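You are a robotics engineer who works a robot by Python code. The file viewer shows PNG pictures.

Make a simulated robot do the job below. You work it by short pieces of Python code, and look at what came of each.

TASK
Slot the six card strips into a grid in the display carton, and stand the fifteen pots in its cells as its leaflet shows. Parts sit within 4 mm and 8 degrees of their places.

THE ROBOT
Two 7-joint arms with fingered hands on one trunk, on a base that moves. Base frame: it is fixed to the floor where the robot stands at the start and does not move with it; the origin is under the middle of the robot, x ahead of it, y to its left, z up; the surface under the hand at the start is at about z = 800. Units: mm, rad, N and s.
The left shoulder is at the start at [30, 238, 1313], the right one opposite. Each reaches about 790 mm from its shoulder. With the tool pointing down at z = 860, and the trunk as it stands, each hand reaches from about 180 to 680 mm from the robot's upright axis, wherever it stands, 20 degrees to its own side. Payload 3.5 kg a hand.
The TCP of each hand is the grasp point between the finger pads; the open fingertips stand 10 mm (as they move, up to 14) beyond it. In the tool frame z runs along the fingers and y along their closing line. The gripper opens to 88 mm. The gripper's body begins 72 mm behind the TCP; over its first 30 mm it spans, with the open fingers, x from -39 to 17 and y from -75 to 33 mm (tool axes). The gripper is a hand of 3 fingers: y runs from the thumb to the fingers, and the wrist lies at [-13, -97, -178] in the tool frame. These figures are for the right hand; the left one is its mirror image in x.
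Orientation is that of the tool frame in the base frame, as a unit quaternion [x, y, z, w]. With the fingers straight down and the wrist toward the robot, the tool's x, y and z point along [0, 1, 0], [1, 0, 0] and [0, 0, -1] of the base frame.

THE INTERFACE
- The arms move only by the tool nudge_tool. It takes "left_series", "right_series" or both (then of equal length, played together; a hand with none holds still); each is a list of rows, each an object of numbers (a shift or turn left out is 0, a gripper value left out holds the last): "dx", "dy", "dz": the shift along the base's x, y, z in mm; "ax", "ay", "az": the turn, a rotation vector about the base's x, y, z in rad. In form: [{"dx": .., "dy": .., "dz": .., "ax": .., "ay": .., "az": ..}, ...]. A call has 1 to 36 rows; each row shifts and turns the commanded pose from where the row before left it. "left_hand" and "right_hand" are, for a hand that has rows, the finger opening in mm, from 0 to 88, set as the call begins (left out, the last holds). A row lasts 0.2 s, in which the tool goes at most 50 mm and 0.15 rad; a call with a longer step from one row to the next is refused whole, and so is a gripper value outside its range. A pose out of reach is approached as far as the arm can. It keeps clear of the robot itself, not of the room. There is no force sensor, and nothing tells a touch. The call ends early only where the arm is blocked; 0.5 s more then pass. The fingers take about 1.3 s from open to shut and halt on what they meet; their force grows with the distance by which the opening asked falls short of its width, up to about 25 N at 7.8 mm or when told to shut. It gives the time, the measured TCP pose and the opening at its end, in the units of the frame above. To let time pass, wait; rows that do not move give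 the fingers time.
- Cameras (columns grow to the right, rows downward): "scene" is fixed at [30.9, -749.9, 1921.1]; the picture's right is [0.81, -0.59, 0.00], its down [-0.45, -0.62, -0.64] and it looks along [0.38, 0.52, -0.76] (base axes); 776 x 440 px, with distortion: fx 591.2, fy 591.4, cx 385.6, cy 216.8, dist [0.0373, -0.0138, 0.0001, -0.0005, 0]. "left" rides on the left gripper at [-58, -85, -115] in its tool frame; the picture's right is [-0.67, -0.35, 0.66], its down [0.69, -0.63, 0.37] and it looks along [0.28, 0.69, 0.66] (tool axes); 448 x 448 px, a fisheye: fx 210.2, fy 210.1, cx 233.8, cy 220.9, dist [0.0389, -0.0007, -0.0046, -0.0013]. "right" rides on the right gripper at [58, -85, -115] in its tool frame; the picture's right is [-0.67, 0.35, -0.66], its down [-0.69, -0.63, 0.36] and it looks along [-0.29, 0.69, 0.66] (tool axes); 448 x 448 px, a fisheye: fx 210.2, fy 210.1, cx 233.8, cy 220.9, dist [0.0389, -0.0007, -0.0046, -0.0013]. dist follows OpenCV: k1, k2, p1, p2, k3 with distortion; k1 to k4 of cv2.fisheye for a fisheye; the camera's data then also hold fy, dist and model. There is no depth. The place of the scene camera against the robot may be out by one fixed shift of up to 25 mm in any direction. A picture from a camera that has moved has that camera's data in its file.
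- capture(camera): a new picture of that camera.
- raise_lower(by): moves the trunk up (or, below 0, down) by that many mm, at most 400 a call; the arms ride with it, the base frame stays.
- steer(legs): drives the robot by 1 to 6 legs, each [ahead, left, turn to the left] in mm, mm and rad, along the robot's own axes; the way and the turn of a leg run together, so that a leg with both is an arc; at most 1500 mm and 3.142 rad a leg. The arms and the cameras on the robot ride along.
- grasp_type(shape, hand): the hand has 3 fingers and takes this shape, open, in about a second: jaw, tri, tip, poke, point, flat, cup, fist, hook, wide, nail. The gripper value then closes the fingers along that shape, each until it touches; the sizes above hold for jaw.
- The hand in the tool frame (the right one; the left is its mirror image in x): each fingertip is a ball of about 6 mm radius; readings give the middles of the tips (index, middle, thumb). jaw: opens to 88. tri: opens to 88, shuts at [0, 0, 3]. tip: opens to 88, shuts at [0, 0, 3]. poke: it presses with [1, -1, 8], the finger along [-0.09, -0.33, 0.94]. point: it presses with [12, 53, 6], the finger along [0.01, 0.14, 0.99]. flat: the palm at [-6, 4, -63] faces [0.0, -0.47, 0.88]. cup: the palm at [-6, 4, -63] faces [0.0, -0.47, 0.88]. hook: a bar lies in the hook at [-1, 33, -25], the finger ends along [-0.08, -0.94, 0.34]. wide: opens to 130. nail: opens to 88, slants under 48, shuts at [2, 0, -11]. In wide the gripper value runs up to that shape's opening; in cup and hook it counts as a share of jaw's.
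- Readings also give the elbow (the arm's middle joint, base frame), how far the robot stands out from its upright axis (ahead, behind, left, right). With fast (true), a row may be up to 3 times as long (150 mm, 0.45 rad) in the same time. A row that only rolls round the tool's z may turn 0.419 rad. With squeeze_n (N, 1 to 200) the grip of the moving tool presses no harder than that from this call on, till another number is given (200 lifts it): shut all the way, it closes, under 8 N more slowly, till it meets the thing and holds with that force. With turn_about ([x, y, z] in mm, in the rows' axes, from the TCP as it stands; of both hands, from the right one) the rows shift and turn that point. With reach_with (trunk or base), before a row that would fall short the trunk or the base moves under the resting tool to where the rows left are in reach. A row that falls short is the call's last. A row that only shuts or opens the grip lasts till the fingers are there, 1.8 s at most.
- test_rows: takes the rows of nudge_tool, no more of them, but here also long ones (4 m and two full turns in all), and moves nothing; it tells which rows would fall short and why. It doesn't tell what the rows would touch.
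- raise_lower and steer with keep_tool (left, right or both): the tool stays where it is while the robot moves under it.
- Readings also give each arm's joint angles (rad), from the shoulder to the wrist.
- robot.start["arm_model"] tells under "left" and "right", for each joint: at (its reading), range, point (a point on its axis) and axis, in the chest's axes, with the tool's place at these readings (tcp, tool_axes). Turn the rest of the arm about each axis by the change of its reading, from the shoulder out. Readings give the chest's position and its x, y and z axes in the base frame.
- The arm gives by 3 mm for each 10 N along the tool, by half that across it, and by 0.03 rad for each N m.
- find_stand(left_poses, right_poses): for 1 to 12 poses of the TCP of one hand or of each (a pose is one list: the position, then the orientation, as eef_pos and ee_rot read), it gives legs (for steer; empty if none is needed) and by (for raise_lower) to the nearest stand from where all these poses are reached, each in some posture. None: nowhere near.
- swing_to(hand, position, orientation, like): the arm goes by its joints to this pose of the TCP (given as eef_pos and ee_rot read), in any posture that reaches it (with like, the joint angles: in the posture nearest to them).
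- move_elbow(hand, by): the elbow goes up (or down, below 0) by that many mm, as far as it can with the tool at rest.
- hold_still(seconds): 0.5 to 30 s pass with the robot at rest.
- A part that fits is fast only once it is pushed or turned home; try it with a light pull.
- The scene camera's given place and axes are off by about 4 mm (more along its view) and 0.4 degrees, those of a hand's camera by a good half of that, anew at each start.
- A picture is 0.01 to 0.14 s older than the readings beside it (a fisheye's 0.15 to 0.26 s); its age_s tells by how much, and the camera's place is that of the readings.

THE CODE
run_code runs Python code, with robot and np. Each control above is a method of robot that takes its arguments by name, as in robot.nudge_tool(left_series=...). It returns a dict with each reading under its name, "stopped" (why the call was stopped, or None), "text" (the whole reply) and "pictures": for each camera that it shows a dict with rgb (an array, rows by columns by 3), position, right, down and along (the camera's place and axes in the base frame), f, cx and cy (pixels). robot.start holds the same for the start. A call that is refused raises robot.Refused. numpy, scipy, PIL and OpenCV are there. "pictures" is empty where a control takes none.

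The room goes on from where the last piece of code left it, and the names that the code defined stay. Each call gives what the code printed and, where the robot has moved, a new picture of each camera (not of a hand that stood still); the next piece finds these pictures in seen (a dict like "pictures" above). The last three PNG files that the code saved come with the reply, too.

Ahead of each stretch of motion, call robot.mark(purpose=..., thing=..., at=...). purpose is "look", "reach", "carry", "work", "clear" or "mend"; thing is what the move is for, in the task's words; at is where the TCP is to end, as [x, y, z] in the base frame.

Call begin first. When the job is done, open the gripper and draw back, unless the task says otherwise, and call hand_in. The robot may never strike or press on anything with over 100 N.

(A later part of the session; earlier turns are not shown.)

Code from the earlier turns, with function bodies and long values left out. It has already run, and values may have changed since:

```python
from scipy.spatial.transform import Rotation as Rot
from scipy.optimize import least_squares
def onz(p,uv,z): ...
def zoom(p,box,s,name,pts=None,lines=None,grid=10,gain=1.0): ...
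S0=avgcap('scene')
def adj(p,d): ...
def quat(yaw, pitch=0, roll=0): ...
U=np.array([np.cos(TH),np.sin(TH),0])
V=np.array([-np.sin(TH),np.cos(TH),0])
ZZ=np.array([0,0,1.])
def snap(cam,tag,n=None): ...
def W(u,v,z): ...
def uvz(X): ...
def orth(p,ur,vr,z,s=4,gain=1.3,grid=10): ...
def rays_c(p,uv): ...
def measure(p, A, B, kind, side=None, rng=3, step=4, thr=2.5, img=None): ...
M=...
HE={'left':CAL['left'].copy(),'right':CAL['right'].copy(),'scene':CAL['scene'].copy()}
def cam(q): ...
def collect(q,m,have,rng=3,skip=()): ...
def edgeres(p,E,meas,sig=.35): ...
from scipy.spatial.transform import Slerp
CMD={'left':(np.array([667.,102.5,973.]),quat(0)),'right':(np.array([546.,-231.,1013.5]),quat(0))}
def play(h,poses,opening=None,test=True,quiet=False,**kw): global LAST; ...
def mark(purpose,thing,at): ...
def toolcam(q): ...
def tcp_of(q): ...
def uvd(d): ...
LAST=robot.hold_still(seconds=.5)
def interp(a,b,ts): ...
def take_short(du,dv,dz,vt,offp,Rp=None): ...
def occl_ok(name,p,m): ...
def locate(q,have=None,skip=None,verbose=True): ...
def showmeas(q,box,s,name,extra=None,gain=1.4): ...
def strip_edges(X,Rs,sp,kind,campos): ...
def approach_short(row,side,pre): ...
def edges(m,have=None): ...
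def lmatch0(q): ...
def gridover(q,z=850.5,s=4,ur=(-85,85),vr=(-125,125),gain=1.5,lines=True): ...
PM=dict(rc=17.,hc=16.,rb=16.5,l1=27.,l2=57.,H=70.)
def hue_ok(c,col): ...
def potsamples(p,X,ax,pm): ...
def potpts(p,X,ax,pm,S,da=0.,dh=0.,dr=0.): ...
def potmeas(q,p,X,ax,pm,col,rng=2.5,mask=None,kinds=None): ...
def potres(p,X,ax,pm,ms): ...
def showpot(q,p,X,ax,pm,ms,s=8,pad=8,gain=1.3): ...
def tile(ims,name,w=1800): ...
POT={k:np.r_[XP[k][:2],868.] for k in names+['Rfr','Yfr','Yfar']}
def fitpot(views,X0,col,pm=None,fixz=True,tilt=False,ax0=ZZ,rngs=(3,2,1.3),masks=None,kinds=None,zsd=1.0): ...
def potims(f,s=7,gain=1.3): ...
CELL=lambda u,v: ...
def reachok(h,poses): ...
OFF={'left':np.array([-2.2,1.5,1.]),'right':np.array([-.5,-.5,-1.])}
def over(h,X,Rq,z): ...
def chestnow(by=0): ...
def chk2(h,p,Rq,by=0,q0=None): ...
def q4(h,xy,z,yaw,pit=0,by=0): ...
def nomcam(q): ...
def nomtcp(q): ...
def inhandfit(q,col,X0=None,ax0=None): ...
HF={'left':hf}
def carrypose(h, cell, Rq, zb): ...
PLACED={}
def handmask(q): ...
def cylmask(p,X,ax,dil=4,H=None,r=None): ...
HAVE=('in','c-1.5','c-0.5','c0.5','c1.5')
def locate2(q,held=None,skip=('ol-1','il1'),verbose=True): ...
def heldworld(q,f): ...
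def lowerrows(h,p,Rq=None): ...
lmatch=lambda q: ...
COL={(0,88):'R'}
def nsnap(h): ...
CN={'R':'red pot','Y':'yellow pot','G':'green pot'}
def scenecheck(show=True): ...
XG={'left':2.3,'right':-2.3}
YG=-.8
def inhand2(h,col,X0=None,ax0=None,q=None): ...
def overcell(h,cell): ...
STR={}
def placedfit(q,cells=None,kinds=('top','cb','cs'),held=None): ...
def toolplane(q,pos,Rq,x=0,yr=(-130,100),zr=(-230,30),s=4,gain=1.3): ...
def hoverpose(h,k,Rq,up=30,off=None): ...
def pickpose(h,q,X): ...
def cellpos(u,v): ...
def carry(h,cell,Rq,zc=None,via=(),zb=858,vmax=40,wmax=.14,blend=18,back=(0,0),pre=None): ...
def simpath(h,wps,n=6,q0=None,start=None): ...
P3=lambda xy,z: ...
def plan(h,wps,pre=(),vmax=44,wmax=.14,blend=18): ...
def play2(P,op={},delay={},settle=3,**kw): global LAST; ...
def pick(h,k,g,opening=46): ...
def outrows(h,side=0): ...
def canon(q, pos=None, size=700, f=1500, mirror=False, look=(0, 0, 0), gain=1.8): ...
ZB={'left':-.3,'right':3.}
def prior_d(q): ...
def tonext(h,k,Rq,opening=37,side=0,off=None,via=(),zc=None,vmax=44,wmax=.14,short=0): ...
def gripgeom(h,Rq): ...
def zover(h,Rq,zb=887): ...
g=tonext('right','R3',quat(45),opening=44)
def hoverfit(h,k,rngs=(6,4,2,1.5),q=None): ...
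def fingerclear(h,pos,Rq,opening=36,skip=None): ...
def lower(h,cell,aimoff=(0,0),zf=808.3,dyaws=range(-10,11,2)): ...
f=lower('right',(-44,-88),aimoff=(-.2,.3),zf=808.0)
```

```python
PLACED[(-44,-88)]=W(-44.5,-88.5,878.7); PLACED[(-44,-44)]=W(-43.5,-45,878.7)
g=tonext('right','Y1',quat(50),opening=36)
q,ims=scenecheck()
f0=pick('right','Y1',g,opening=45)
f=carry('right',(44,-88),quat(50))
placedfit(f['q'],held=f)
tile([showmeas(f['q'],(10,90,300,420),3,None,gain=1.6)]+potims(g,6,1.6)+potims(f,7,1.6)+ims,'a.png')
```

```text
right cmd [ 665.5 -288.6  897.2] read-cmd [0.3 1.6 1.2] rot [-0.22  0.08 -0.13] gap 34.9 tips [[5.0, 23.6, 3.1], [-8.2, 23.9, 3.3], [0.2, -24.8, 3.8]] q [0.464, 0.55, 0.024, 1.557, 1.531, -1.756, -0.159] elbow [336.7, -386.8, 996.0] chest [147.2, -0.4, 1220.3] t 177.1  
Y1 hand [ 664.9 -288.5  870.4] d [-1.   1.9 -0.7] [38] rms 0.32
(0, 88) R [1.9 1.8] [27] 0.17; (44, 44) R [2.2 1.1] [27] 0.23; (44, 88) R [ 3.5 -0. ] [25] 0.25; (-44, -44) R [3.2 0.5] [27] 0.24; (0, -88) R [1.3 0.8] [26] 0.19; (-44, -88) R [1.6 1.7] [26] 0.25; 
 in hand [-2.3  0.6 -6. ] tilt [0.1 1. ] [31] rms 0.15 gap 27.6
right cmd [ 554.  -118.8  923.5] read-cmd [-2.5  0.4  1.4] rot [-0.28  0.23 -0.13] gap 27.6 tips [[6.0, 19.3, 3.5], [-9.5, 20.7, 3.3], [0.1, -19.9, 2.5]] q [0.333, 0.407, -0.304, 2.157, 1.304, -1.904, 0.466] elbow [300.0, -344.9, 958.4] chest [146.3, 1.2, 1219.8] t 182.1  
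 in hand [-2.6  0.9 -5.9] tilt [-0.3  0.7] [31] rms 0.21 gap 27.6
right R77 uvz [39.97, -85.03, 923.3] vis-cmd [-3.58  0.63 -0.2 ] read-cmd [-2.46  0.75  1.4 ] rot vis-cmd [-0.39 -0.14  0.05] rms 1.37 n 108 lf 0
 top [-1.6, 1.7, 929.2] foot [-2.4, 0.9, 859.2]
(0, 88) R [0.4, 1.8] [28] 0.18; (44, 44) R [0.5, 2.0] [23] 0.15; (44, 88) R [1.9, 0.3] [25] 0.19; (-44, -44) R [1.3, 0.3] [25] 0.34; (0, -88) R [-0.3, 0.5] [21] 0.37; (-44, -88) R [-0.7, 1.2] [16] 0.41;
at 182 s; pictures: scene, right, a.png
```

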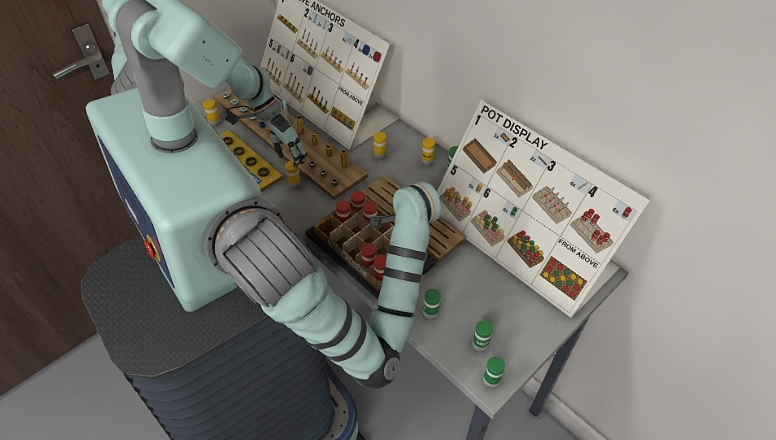

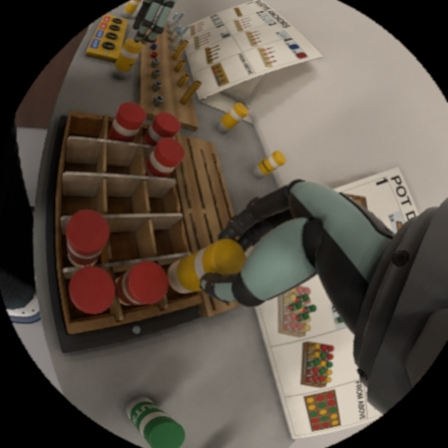

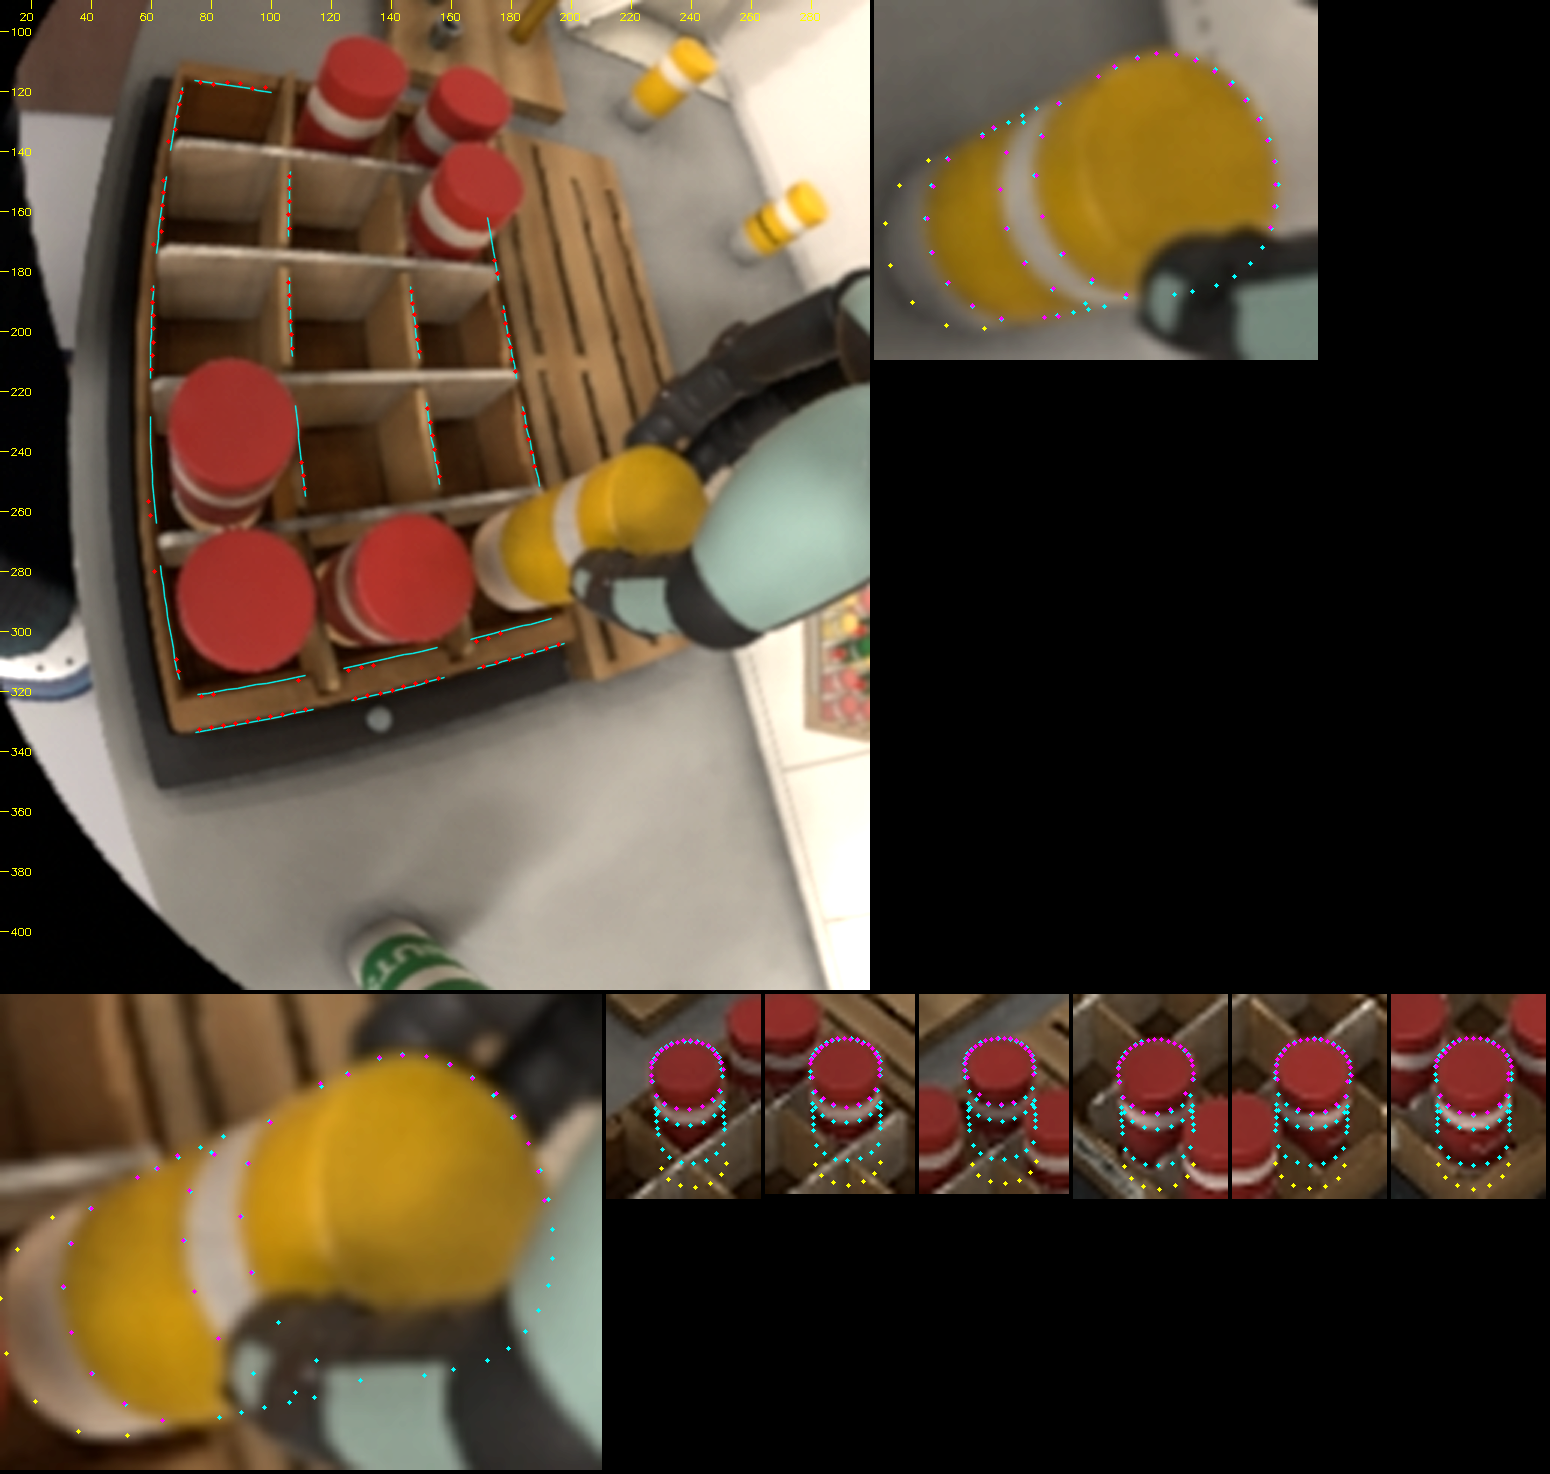

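```python
for c,d in {(0,88):(.5,1.),(44,44):(.5,.9),(44,88):(1.8,-.8),(-44,-44):(1.4,-.2),(0,-88):(-.3,.3),(-44,-88):(-.4,1.)}.items(): PLACED[c]=W(c[0]+d[0],c[1]+d[1],878.7)
f=lower('right',(44,-88),zf=807.7)
assert f['top'][2]<881
g1=tonext('right','G1',quat(53),opening=42)
g=hoverfit('left','Yfr')
q,ims=scenecheck()
tile(potims(g1,6,1.6)+potims(g,6,1.6)+ims,'a.png')
```

```text
tilt 0.9 dyaw 0 clear [38.6 45.2  5. ] shift [  2.1  -0.7 -51.5] read-cmd z 1.4 -> 3.1
 in hand [-2.8  1.  -6.2] tilt [ 1.6 -1.5] [15] rms 0.25 gap 28.3
right R78 uvz [43.47, -86.36, 870.8] vis-cmd [-2.2   0.02 -1.22] read-cmd [-2.59  1.99  3.08] rot vis-cmd [ 0.76 -0.6   0.55] rms 1.55 n 119 lf 0
 top [2.0, 0.1, 877.0] foot [5.4, 0.9, 807.1]
right cmd [ 506.1 -259.6  897.2] read-cmd [-2.4  1.6  1.7] rot [-0.22  0.07  0.06] gap 41.3 tips [[4.5, 25.5, 2.5], [-8.7, 27.2, 2.8], [-0.7, -28.0, 2.4]] q [0.002, 0.613, 0.051, 2.192, 1.588, -1.78, 0.035] elbow [196.9, -413.8, 970.8] chest [146.4, 0.2, 1219.9] t 187.4  
G1 hand [ 504.9 -260.3  870.1] d [-1.8  1.  -0.9] [38] rms 0.41
Yfr hand [461.4 240.4 870.6] d [ 1.1 -0.3 -0.4] [38] rms 0.20
(0, 88) R [2.  1.7] [27] 0.20; (44, 44) R [2.3 1.1] [27] 0.22; (44, 88) R [ 3.6 -0.1] [25] 0.27; (-44, -44) R [3.2 0.4] [27] 0.24; (0, -88) R [1.3 0.8] [26] 0.19; (-44, -88) R [1.6 1.6] [25] 0.23; (44, -88) Y [3.7 1.1] [24] 0.20;
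at 187 s; pictures: scene, right, a.png
```

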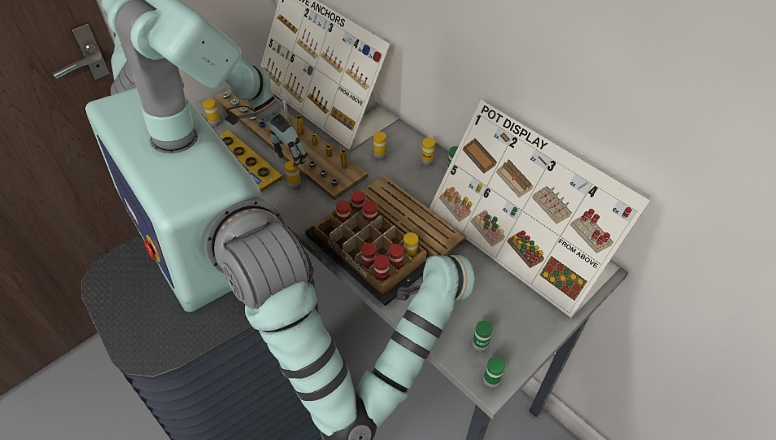

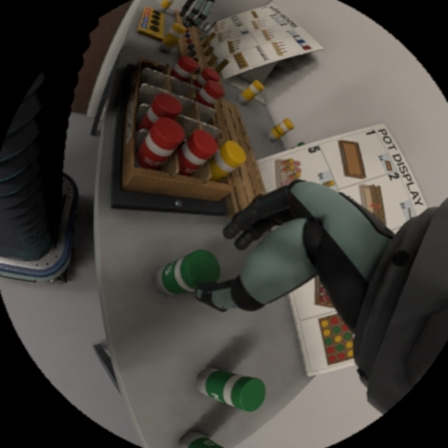

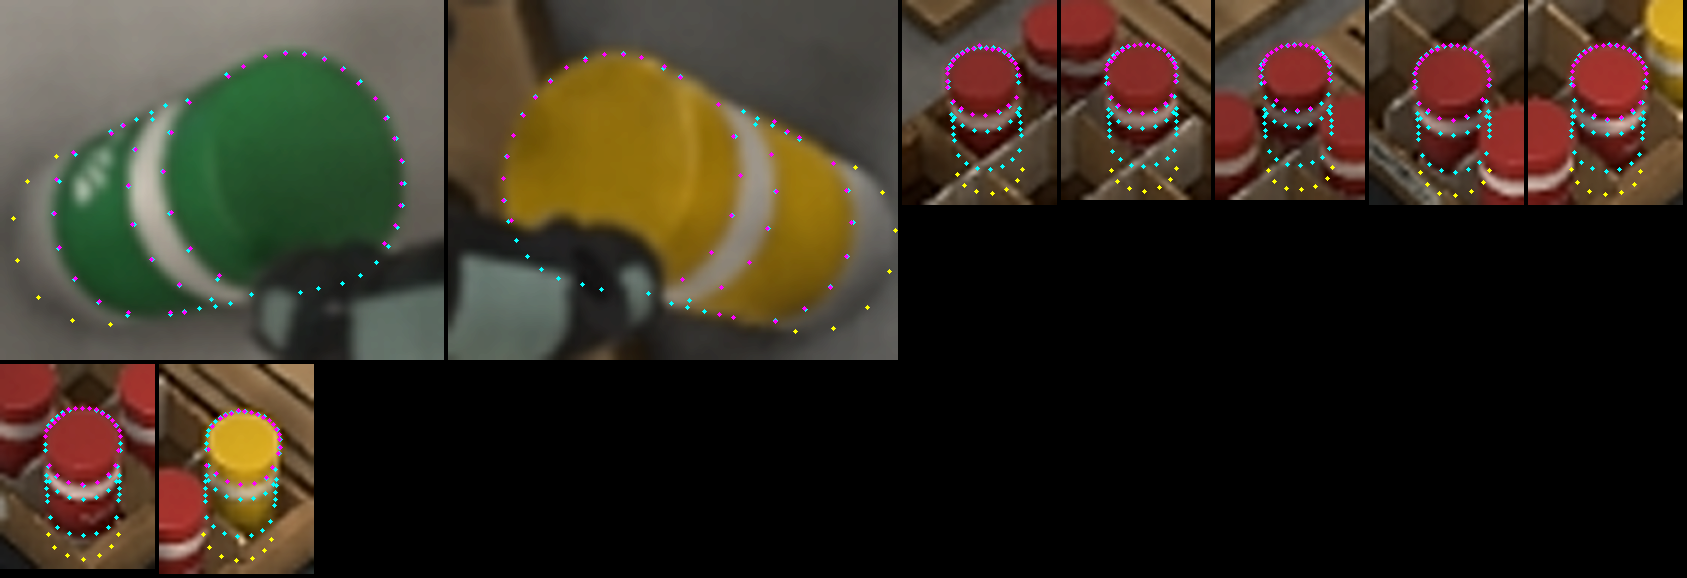

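```python
PLACED[(44,-88)]=W(46,-87.7,878.7)
OFF['left']=np.array([-3.,1.4,1.5])
f0=pick('left','Yfr',g,opening=45)
f=carry('left',(-44,88),quat(-62))
placedfit(f['q'],held=f)
tile([showmeas(f['q'],(170,90,448,420),3,None,gain=1.6)]+potims(f,7,1.6),'a.png')
```

```text
in hand [ 2.6 -1.9 -4.7] tilt [0.3 0.2] [30] rms 0.21 gap 25.1
left cmd [445.3  36.2 921.8] read-cmd [-2.5  1.8  2.8] rot [0.08 0.14 0.35] gap 26.6 tips [[-5.0, 17.3, 2.7], [10.2, 17.7, 3.2], [0.5, -22.0, 1.4]] q [1.018, 0.894, -1.358, 2.421, 0.976, -1.23, 1.108] elbow [423.2, 415.6, 1123.4] chest [147.6, -0.4, 1219.5] t 192.5  
 in hand [ 3.3 -1.2 -4.1] tilt [0.8 0.2] [21] rms 0.28 gap 26.6
left L82 uvz [-44.01, 84.02, 920.91] vis-cmd [-1.51  1.08 -0.87] read-cmd [-2.23  2.17  2.83] rot vis-cmd [0.29 0.16 0.28] rms 1.10 n 47 lf 0
 top [2.7, -1.8, 925.0] foot [1.5, -1.5, 855.0]
(0, 88) R [0.5, 1.0] [0] 0.00; (44, 44) R [0.5, 0.9] [0] 0.00; (44, 88) R [-0.1, -1.8] [6] 0.05; (-44, -44) R [1.6, 0.7] [25] 0.23; (0, -88) R [-1.5, 2.6] [26] 0.37; (-44, -88) R [-0.2, 3.3] [23] 0.29; (44, -88) Y [0.1, 3.3] [15] 0.14;
at 192 s; pictures: scene, left, a.png
```

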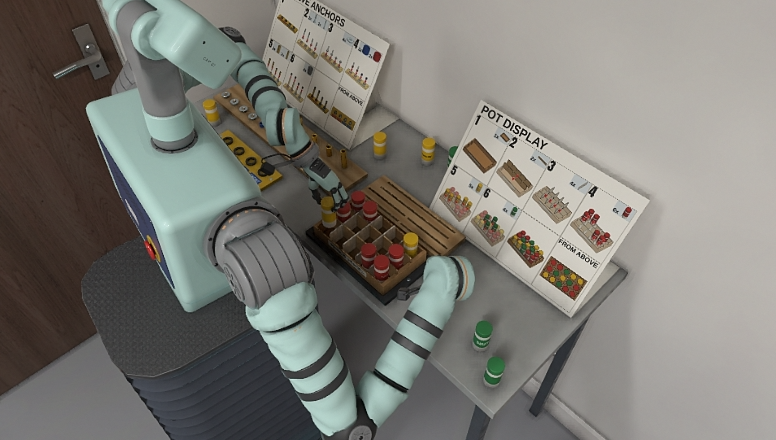

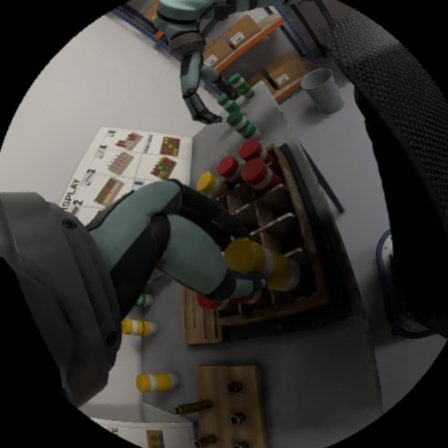

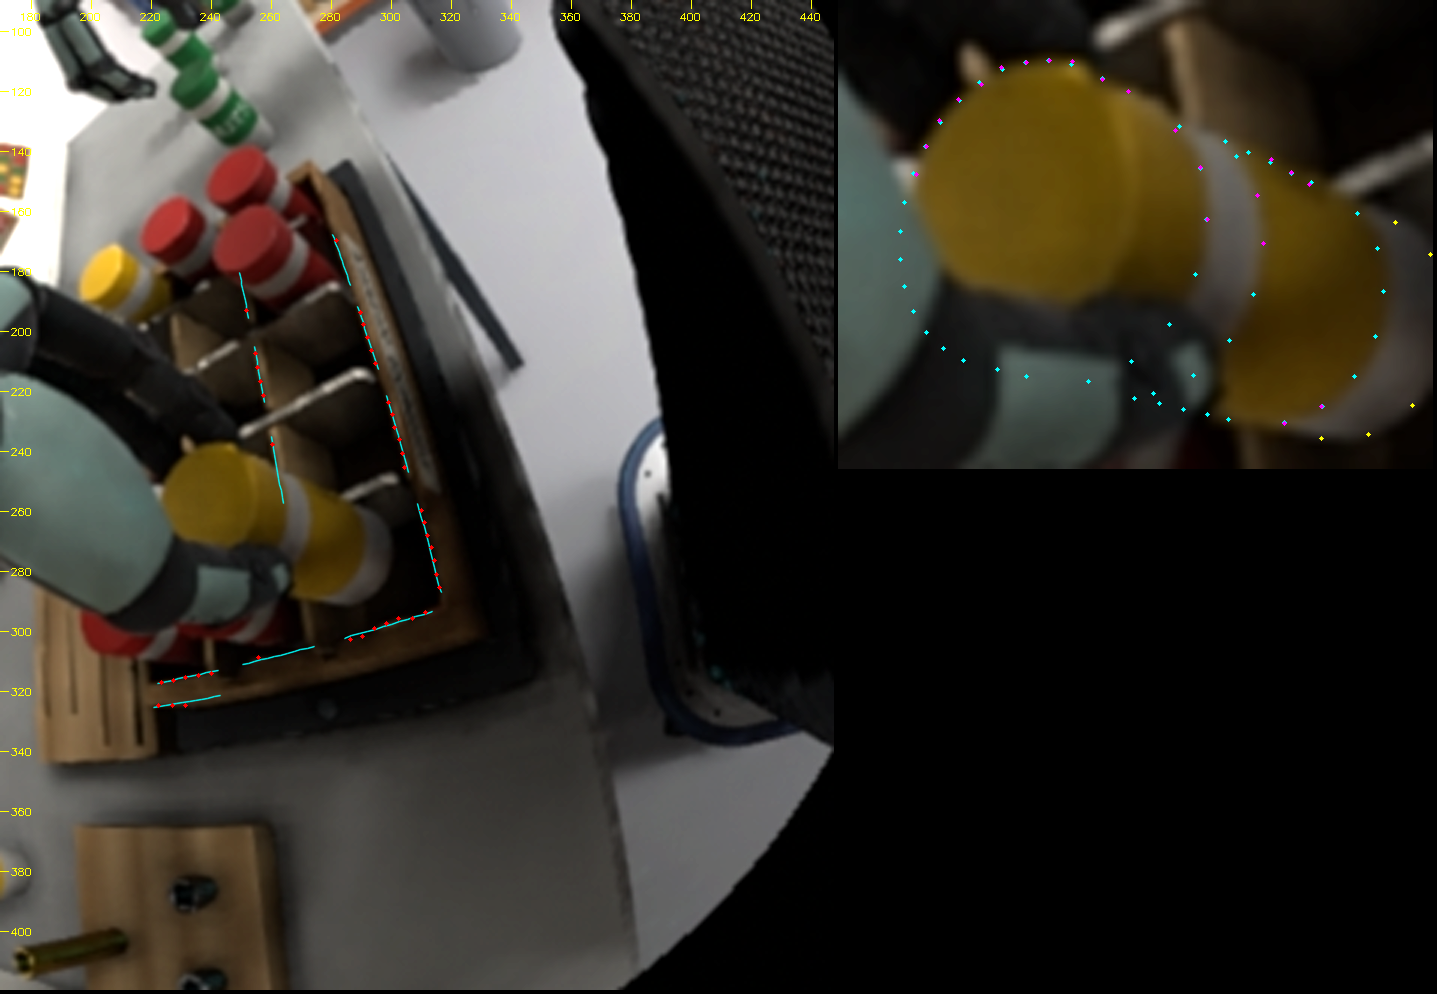

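```python
SB=np.array([1.7,.8])
def stripedges():
    E={}
    for j,c in STR.items():
        for i,(u0,u1) in enumerate(((-58,-27),(-17,17),(27,58))): E['S%d_%d'%(j,i)]=(W(u0,np.polyval(c,u0),850.5),W(u1,np.polyval(c,u1),850.5),'ridge',None)
    return E
def potmasks(q,p,held):
    hm=handmask(q) if q['cam']!='scene' else np.zeros(q['rgb'].shape[:2],bool)
    if held is not None: hm=hm|cylmask(toolcam(q),held['X'],held['ax'],2)
    al=[(c,X,COL[c],('top','cb','cs'),28) for c,X in PLACED.items()]+[(k,X,k[0],None,70) for k,X in POT.items()]
    al.sort(key=lambda a:np.linalg.norm(a[1]-p['position'])); out=[]; m=hm.copy()
    for c,X,col,kinds,H in al:
        d=X-p['position']
        if d@p['along']/np.linalg.norm(d)<.5 or np.linalg.norm(d)>420: continue
        out.append((c,X,col,kinds,m.copy())); m|=cylmask(p,X,ZZ,1,H=H)
    return out
def locate2(q,held=None,skip=('ol-1','il1'),verbose=True):
    h=q['cam']; q.setdefault('cmd',CMD[h]); p=nomcam(q); m=handmask(q)
    if held is not None: m|=cylmask(toolcam(q),held['X'],held['ax'],6)
    for X in PLACED.values(): m|=cylmask(p,X,ZZ,5,H=42)
    for k,X in POT.items(): m|=cylmask(p,X,ZZ,5)
    q['mask']=m; q['have']=HAVE; d0=prior_d(q); q['d']=d0.copy(); E=edges(M,HAVE); SE=stripedges(); E.update(SE)
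    for rng in(3,2,1.5):
        q['meas']=collect(q,M,HAVE,rng,skip); p=cam(q); p['g']=q['g']; sm={}
        for k,e in SE.items():
            uv=measure(p,*e,rng=rng,thr=2.)
            if len(uv)>1: sm[k]=(uv,rays_c(q,uv))
        pm=[(X,potmeas(q,p,X,ZZ,PM,col,rng+.5,mk,kinds),np.linalg.norm(X-p['position'])) for c,X,col,kinds,mk in potmasks(q,p,held)]
        pm=[a for a in pm if len(a[1])>=8]
        def f(d):
            pp=adj(q,HE[h]+d)
            return np.concatenate([edgeres(pp,E,q['meas']),edgeres(pp,E,sm)]+[potres(pp,X,ZZ,PM,ms)/(.3+150/D)/(len(ms)/4)**.5 for X,ms,D in pm]+[(d-d0)/np.r_[[1.2]*3,[.003]*3]])
        s=least_squares(f,q['d'],loss='soft_l1',x_scale='jac'); q['d']=s.x
    pos,Rq=tcp_of(q); q['vis']=(pos,Rq)
    if verbose: print(' ',q['tag'],'vis-cmd',uvd(pos-q['cmd'][0]).round(1),'read-cmd',uvd(q['tcp']-q['cmd'][0]).round(1),'rot',np.degrees(uvd((Rq*q['cmd'][1].inv()).as_rotvec())).round(1),'rms %.2f edges %d strips %d pots %d'%(np.sqrt(np.mean(s.fun**2)),len(q['meas']),len(sm),len(pm)))
    return pos,Rq
def sceneheld(f,cell):
    X,ax=heldworld(f['q'],f); qs=snap('scene','S',6); fs=fitpot([(qs,cam(qs))],X+U*SB[0]+V*SB[1],f['col'],ax0=ax,rngs=(2,1.3))
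    print('  scene: mid',(uvz(fs['X']-ax*35)[:2]-cell-SB).round(1),fs['n'],'%.2f'%fs['rms']); return fs
f=overcell('left',(-44,88)); placedfit(f['q'],held=f); fs=sceneheld(f,(-44,88)); tile(potims(fs),'a.png')
```

```text
in hand [ 3.5 -0.7 -3.4] tilt [0.9 0.6] [21] rms 0.38 gap 26.6
  L83 vis-cmd [-2.3  1.7  1. ] read-cmd [-2.2  2.2  2.8] rot [ 0.2 -0.   0.2] rms 0.61 edges 10 strips 2 pots 6
 top [2.2, -1.6, 926.2] foot [0.9, -1.0, 856.2]
(0, 88) R [0.5, 1.0] [0] 0.00; (44, 44) R [0.5, 0.9] [0] 0.00; (44, 88) R [1.7, -2.0] [6] 0.03; (-44, -44) R [1.9, -1.0] [25] 0.17; (0, -88) R [-0.6, 0.1] [27] 0.27; (-44, -88) R [-0.1, 0.6] [24] 0.30; (44, -88) Y [1.5, 0.1] [16] 0.11; 
  scene: mid [ 1.1 -0.2] [38] 0.25
at 192 s; pictures: a.png
```

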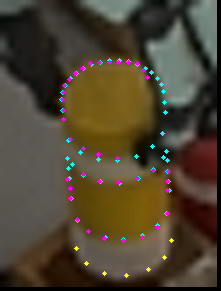

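```python
f=lower('left',(-44,88),aimoff=(0.2,-.1),zf=807.8); fs=sceneheld(f,(-44,88))
tile([showmeas(f['q'],(170,90,448,420),3,None,gain=2)]+potims(f,7,2)+[zoom(cam(S0),(150,40,330,200),6,None,pts=[POT['Yfar']])],'a.png')
simpath('left',[(P3((450,50),915),CMD['left'][1]),(P3((470,260),915),quat(-50)),(P3(POT['Yfar'],910),quat(0)),(P3(POT['Yfar'],866),quat(0)),(P3(POT['Yfar'],930),quat(0)),(P3((490,270),952),quat(-50)),(P3(cellpos(-44,44),952),quat(-45)),(P3(cellpos(-44,44),873),quat(-45))])
```

```text
tilt 1.2 dyaw 0 clear [29.  15.  36.3] shift [ -1.3   0.6 -48.4] read-cmd z 2.8 -> 2.1
 in hand [ 3.  -1.9 -4.4] tilt [-0.2 -0.6] [14] rms 0.21 gap 27.0
  L84 vis-cmd [-3.   2.7  2.1] read-cmd [-2.8  2.7  2.1] rot [0.1 0.1 0.2] rms 0.54 edges 9 strips 3 pots 7
 top [-0.6, 1.1, 879.9] foot [-0.2, 0.6, 810.0]
  scene: mid [-2.1 -0.2] [32] 0.48
[450  50 915] e 0.1 q [ 1.    0.94 -1.38  2.39  0.94 -1.14  1.04] elbow [ 418.  426. 1131.] wrist [ 416.  141. 1093.]
[470 260 915] e 0.1 q [ 0.88  1.67 -1.44  2.37  1.03 -0.43  0.47] elbow [ 273.  529. 1256.] wrist [ 417.  342. 1093.]
[398. 577. 910.] e 0.0 q [ 1.26  2.13 -2.24  1.87  0.48  0.2   1.02] elbow [ 153.  518. 1323.] wrist [ 301.  590. 1088.]
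[398. 577. 866.] e 0.0 q [ 1.42  1.97 -2.55  1.78  1.13  0.33  0.34] elbow [ 195.  528. 1304.] wrist [ 301.  590. 1044.]
[398. 577. 930.] e 0.0 q [ 0.98  2.16 -1.95  1.91  0.49  0.23  1.04] elbow [ 154.  512. 1342.] wrist [ 301.  590. 1108.]
[490 270 952] e 0.0 q [-0.94  2.32  0.39  2.24  0.28 -0.03  1.33] elbow [ 309.  472. 1357.] wrist [ 437.  352. 1130.]
[449.  -3. 952.] e 116.6 q [-1.13  2.55  1.01  2.49  0.65 -0.49  1.68] elbow [ 371.  424. 1354.] wrist [ 402.  196. 1182.]
[449.  -3. 873.] e 166.0 q [-1.13  2.55  0.86  2.49  0.44 -0.44  1.78] elbow [ 370.  428. 1349.] wrist [ 394.  227. 1145.]
at 194 s; pictures: scene, left, a.png
```

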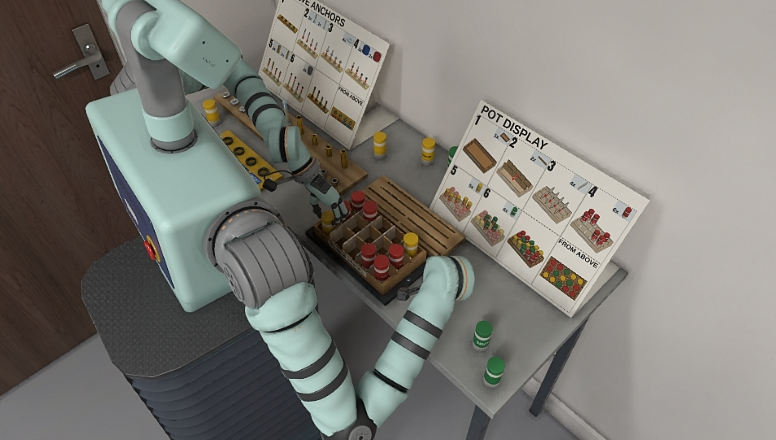

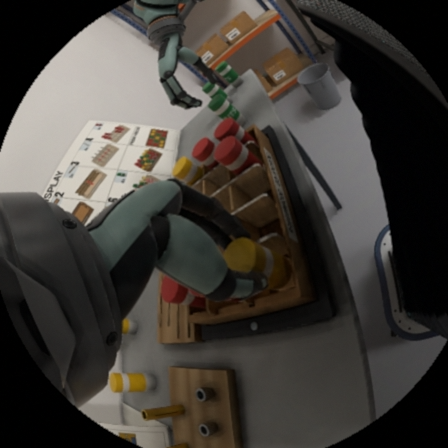

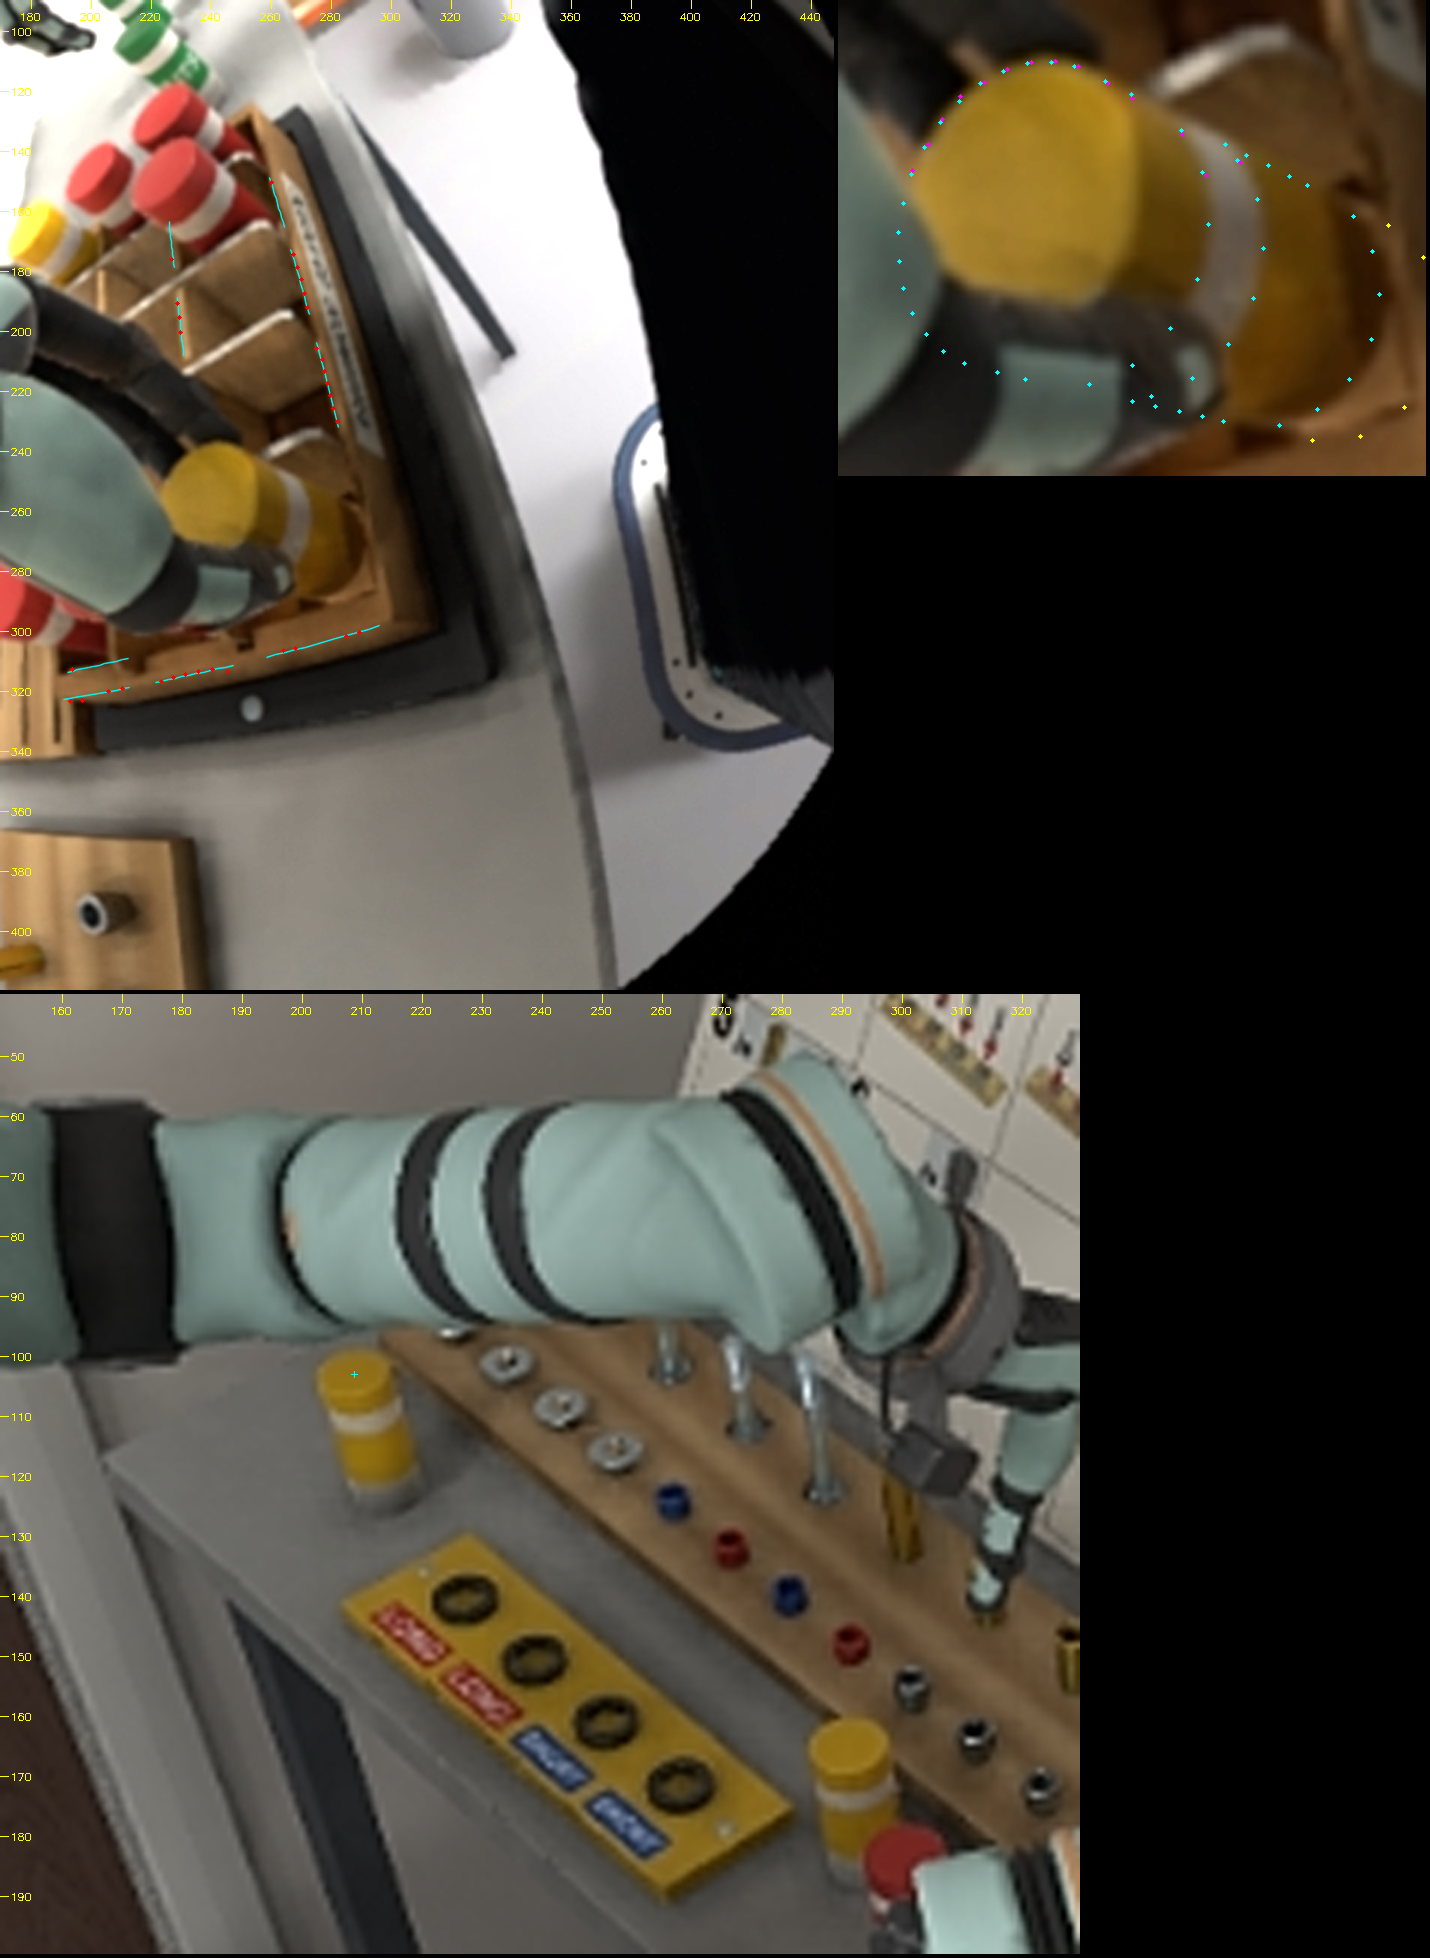

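```python
PLACED[(-44,88)]=W(-44.4,88.8,878.7)
Sq=snap('scene','S',6)
a=orth(dict(cam(S0),f32=S0['f32']),(-160,200),(480,800),800,s=2.5,gain=1.8,grid=20); b=orth(dict(cam(Sq),f32=Sq['f32']),(-160,200),(480,800),800,s=2.5,gain=1.8,grid=20)
tile([a,b,zoom(cam(S0),(0,0,300,260),3,None,gain=1.6,grid=20)],'a.png')
print(uvz(POT['Yfar']), uvz(onz(cam(S0),(167.5,118),800)))
def simq(h,wps,q0=None,start=None,step=25):
    q=np.array(LAST[h+'_joint angles'] if q0 is None else q0); a=start or CMD[h]; Q=[];PS=[];em=0
    for b in wps:
        n=max(2,int(np.linalg.norm(b[0]-a[0])/step),int((b[1]*a[1].inv()).magnitude()/.1))
        for p,Rq in interp(a,b,np.linspace(0,1,n+1)[1:]):
            q,e,ps=chk2(h,p,Rq,0,q); Q.append(q); PS.append(ps); em=max(em,e)
        a=b
    return np.array(Q),np.array(PS),em
for (xv,yw1),(xw,yw2),yp in [((490,-40),(460,10),40),((510,-25),(480,20),40),((520,-15),(490,30),45),((520,-15),(490,45),60),((500,-30),(480,30),60)]:
    wp=[(P3((455,60),912),CMD['left'][1]),(P3((xv,240),895),quat(yw1)),(P3((xw,420),895),quat(yw2)),(P3(POT['Yfar'],900),quat(yp)),(P3(POT['Yfar'],866),quat(yp))]
    wp+= [(P3(POT['Yfar'],895),quat(yp)),wp[2],wp[1],(P3((470,110),950),quat(-45)),(P3(cellpos(-44,44),950),quat(-45)),(P3(cellpos(-44,44),873),quat(-45))]
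    Q,PS,em=simq('left',wp); vmax=max(uvz(p)[1] for ps in PS for p in ps[3:])
    print(xv,yw1,xw,yw2,yp,'err %.1f'%em,'q4max %.2f q6 %.2f..%.2f'%(Q[:,3].max(),Q[:,5].min(),Q[:,5].max()),'elbow z %.0f..%.0f'%(PS[:,3,2].min(),PS[:,3,2].max()),'vmax %.0f'%vmax,'end',Q[-1].round(2))
```

```text
[-13.70712856 625.06504874 871.        ] [-98.05244023 732.3513037  800.        ]
490 -40 460 10 40 err 0.2 q4max 2.49 q6 -2.05..-0.56 elbow z 966..1340 vmax 616 end [ 0.45  0.46 -1.01  2.24  0.77 -1.69  1.06]
510 -25 480 20 40 err 0.2 q4max 2.49 q6 -2.05..-0.56 elbow z 965..1340 vmax 616 end [ 0.45  0.46 -1.01  2.24  0.77 -1.69  1.06]
520 -15 490 30 45 err 0.2 q4max 2.49 q6 -2.05..-0.63 elbow z 965..1338 vmax 614 end [ 0.44  0.46 -1.01  2.24  0.77 -1.69  1.06]
520 -15 490 45 60 err 0.2 q4max 2.49 q6 -2.05..-0.85 elbow z 965..1330 vmax 608 end [ 0.44  0.46 -1.01  2.24  0.77 -1.69  1.06]
500 -30 480 30 60 err 0.2 q4max 2.49 q6 -2.05..-0.81 elbow z 965..1330 vmax 608 end [ 0.45  0.46 -1.01  2.24  0.77 -1.69  1.06]
at 194 s; pictures: a.png
```

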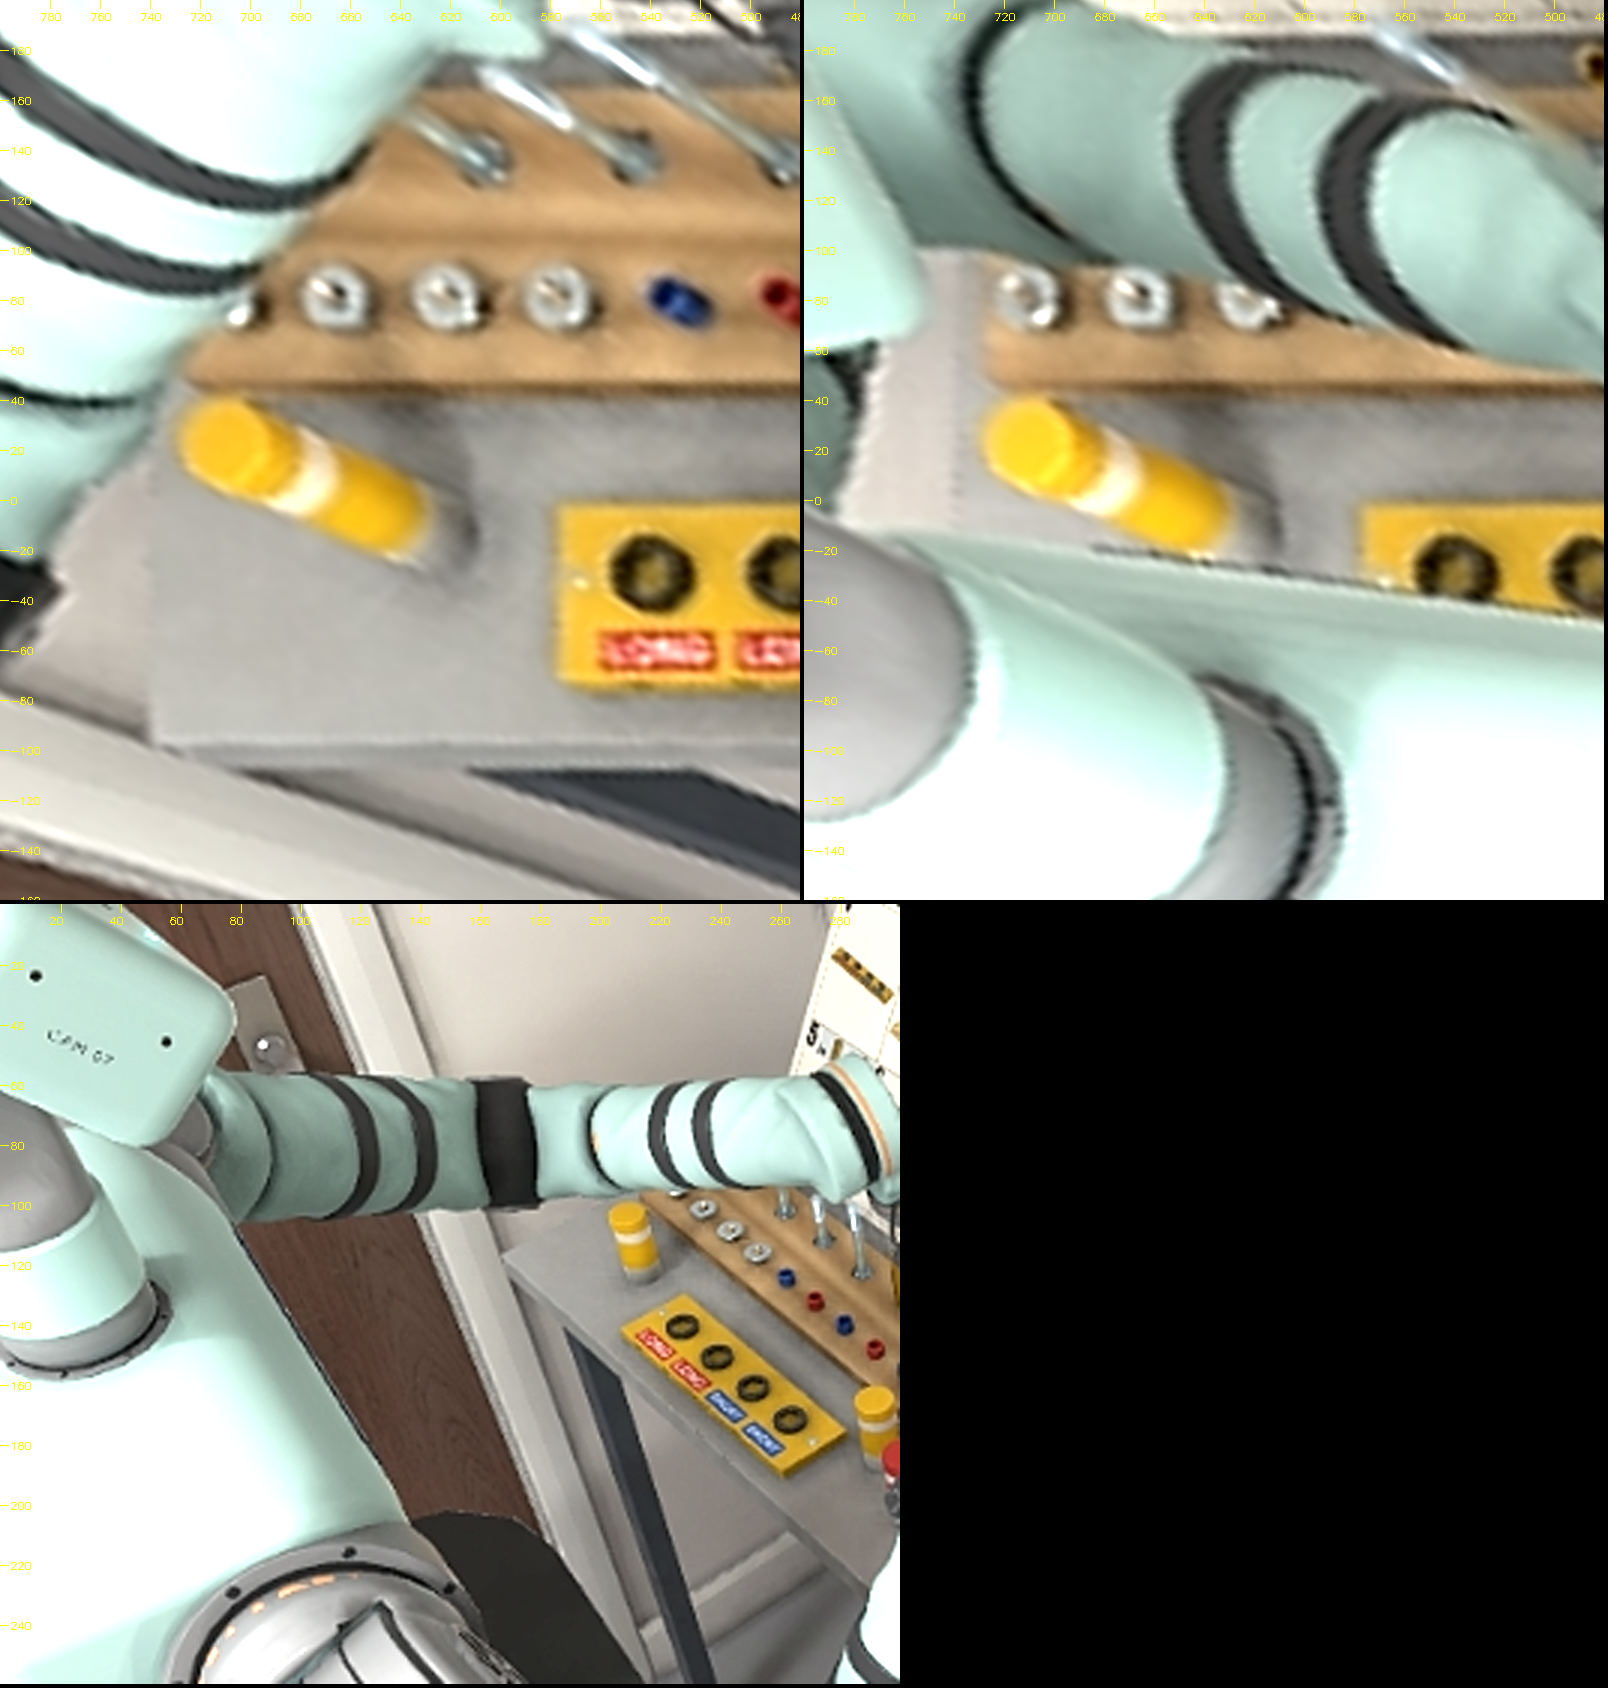

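```python
out=[(P3((448,50),914),CMD['left'][1]),(P3((505,240),910),quat(-35)),(P3((470,420),910),quat(12)),(P3(POT['Yfar'],910),quat(38)),(P3(POT['Yfar'],866),quat(38))]
back=[(P3(POT['Yfar'],905),quat(38)),(P3((470,420),905),quat(12)),(P3((508,250),915),quat(-35)),(P3((490,120),950),quat(-58)),(P3(cellpos(-44,44),950),quat(-50)),(P3(cellpos(-44,44),873),quat(-50))]
Q,PS,em=simq('left',out+back); print(em,Q[:,3].max(),Q[:,5].max(),PS[:,3,2].min(),PS[-1,3].round(0),Q[-1].round(2))
ok,t=reachok('left',out+back); print(t); assert ok
g=tonext('left','Yfar',quat(38),opening=42,via=[((505,240),quat(-35),912),((470,420),quat(12),912)],off=np.array([-2.5,1.5,1.5]),vmax=46)
tile(potims(g,6,1.6),'a.png')
```

```text
0.03262176289624398 2.4320588652016 -0.5138595262750097 1074.7171677005779 [ 431.  364. 1075.] [ 0.95  0.67 -1.45  2.25  0.76 -1.38  1.41]
every row is in reach
left fingertips at the last pose, as now bent (base frame): [[454.0, -16.0, 872.0], [465.0, -8.0, 872.0], [432.0, 17.0, 873.0]]
left cmd [402.7 574.2 894.5] read-cmd [-1.8  0.4 -0.4] rot [-0.16  0.2   0.05] gap 41.8 tips [[-4.7, 26.3, 2.8], [8.6, 27.4, 2.8], [-0.5, -28.1, 2.5]] q [0.302, 2.061, -1.346, 2.093, 0.075, -0.539, 2.538] elbow [198.3, 520.3, 1335.7] chest [147.5, 1.1, 1220.3] t 199.8  
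Yfar hand [400.  578.3 870.5] d [ 1.8  1.3 -0.5] [38] rms 0.18
at 200 s; pictures: scene, left, a.png
```

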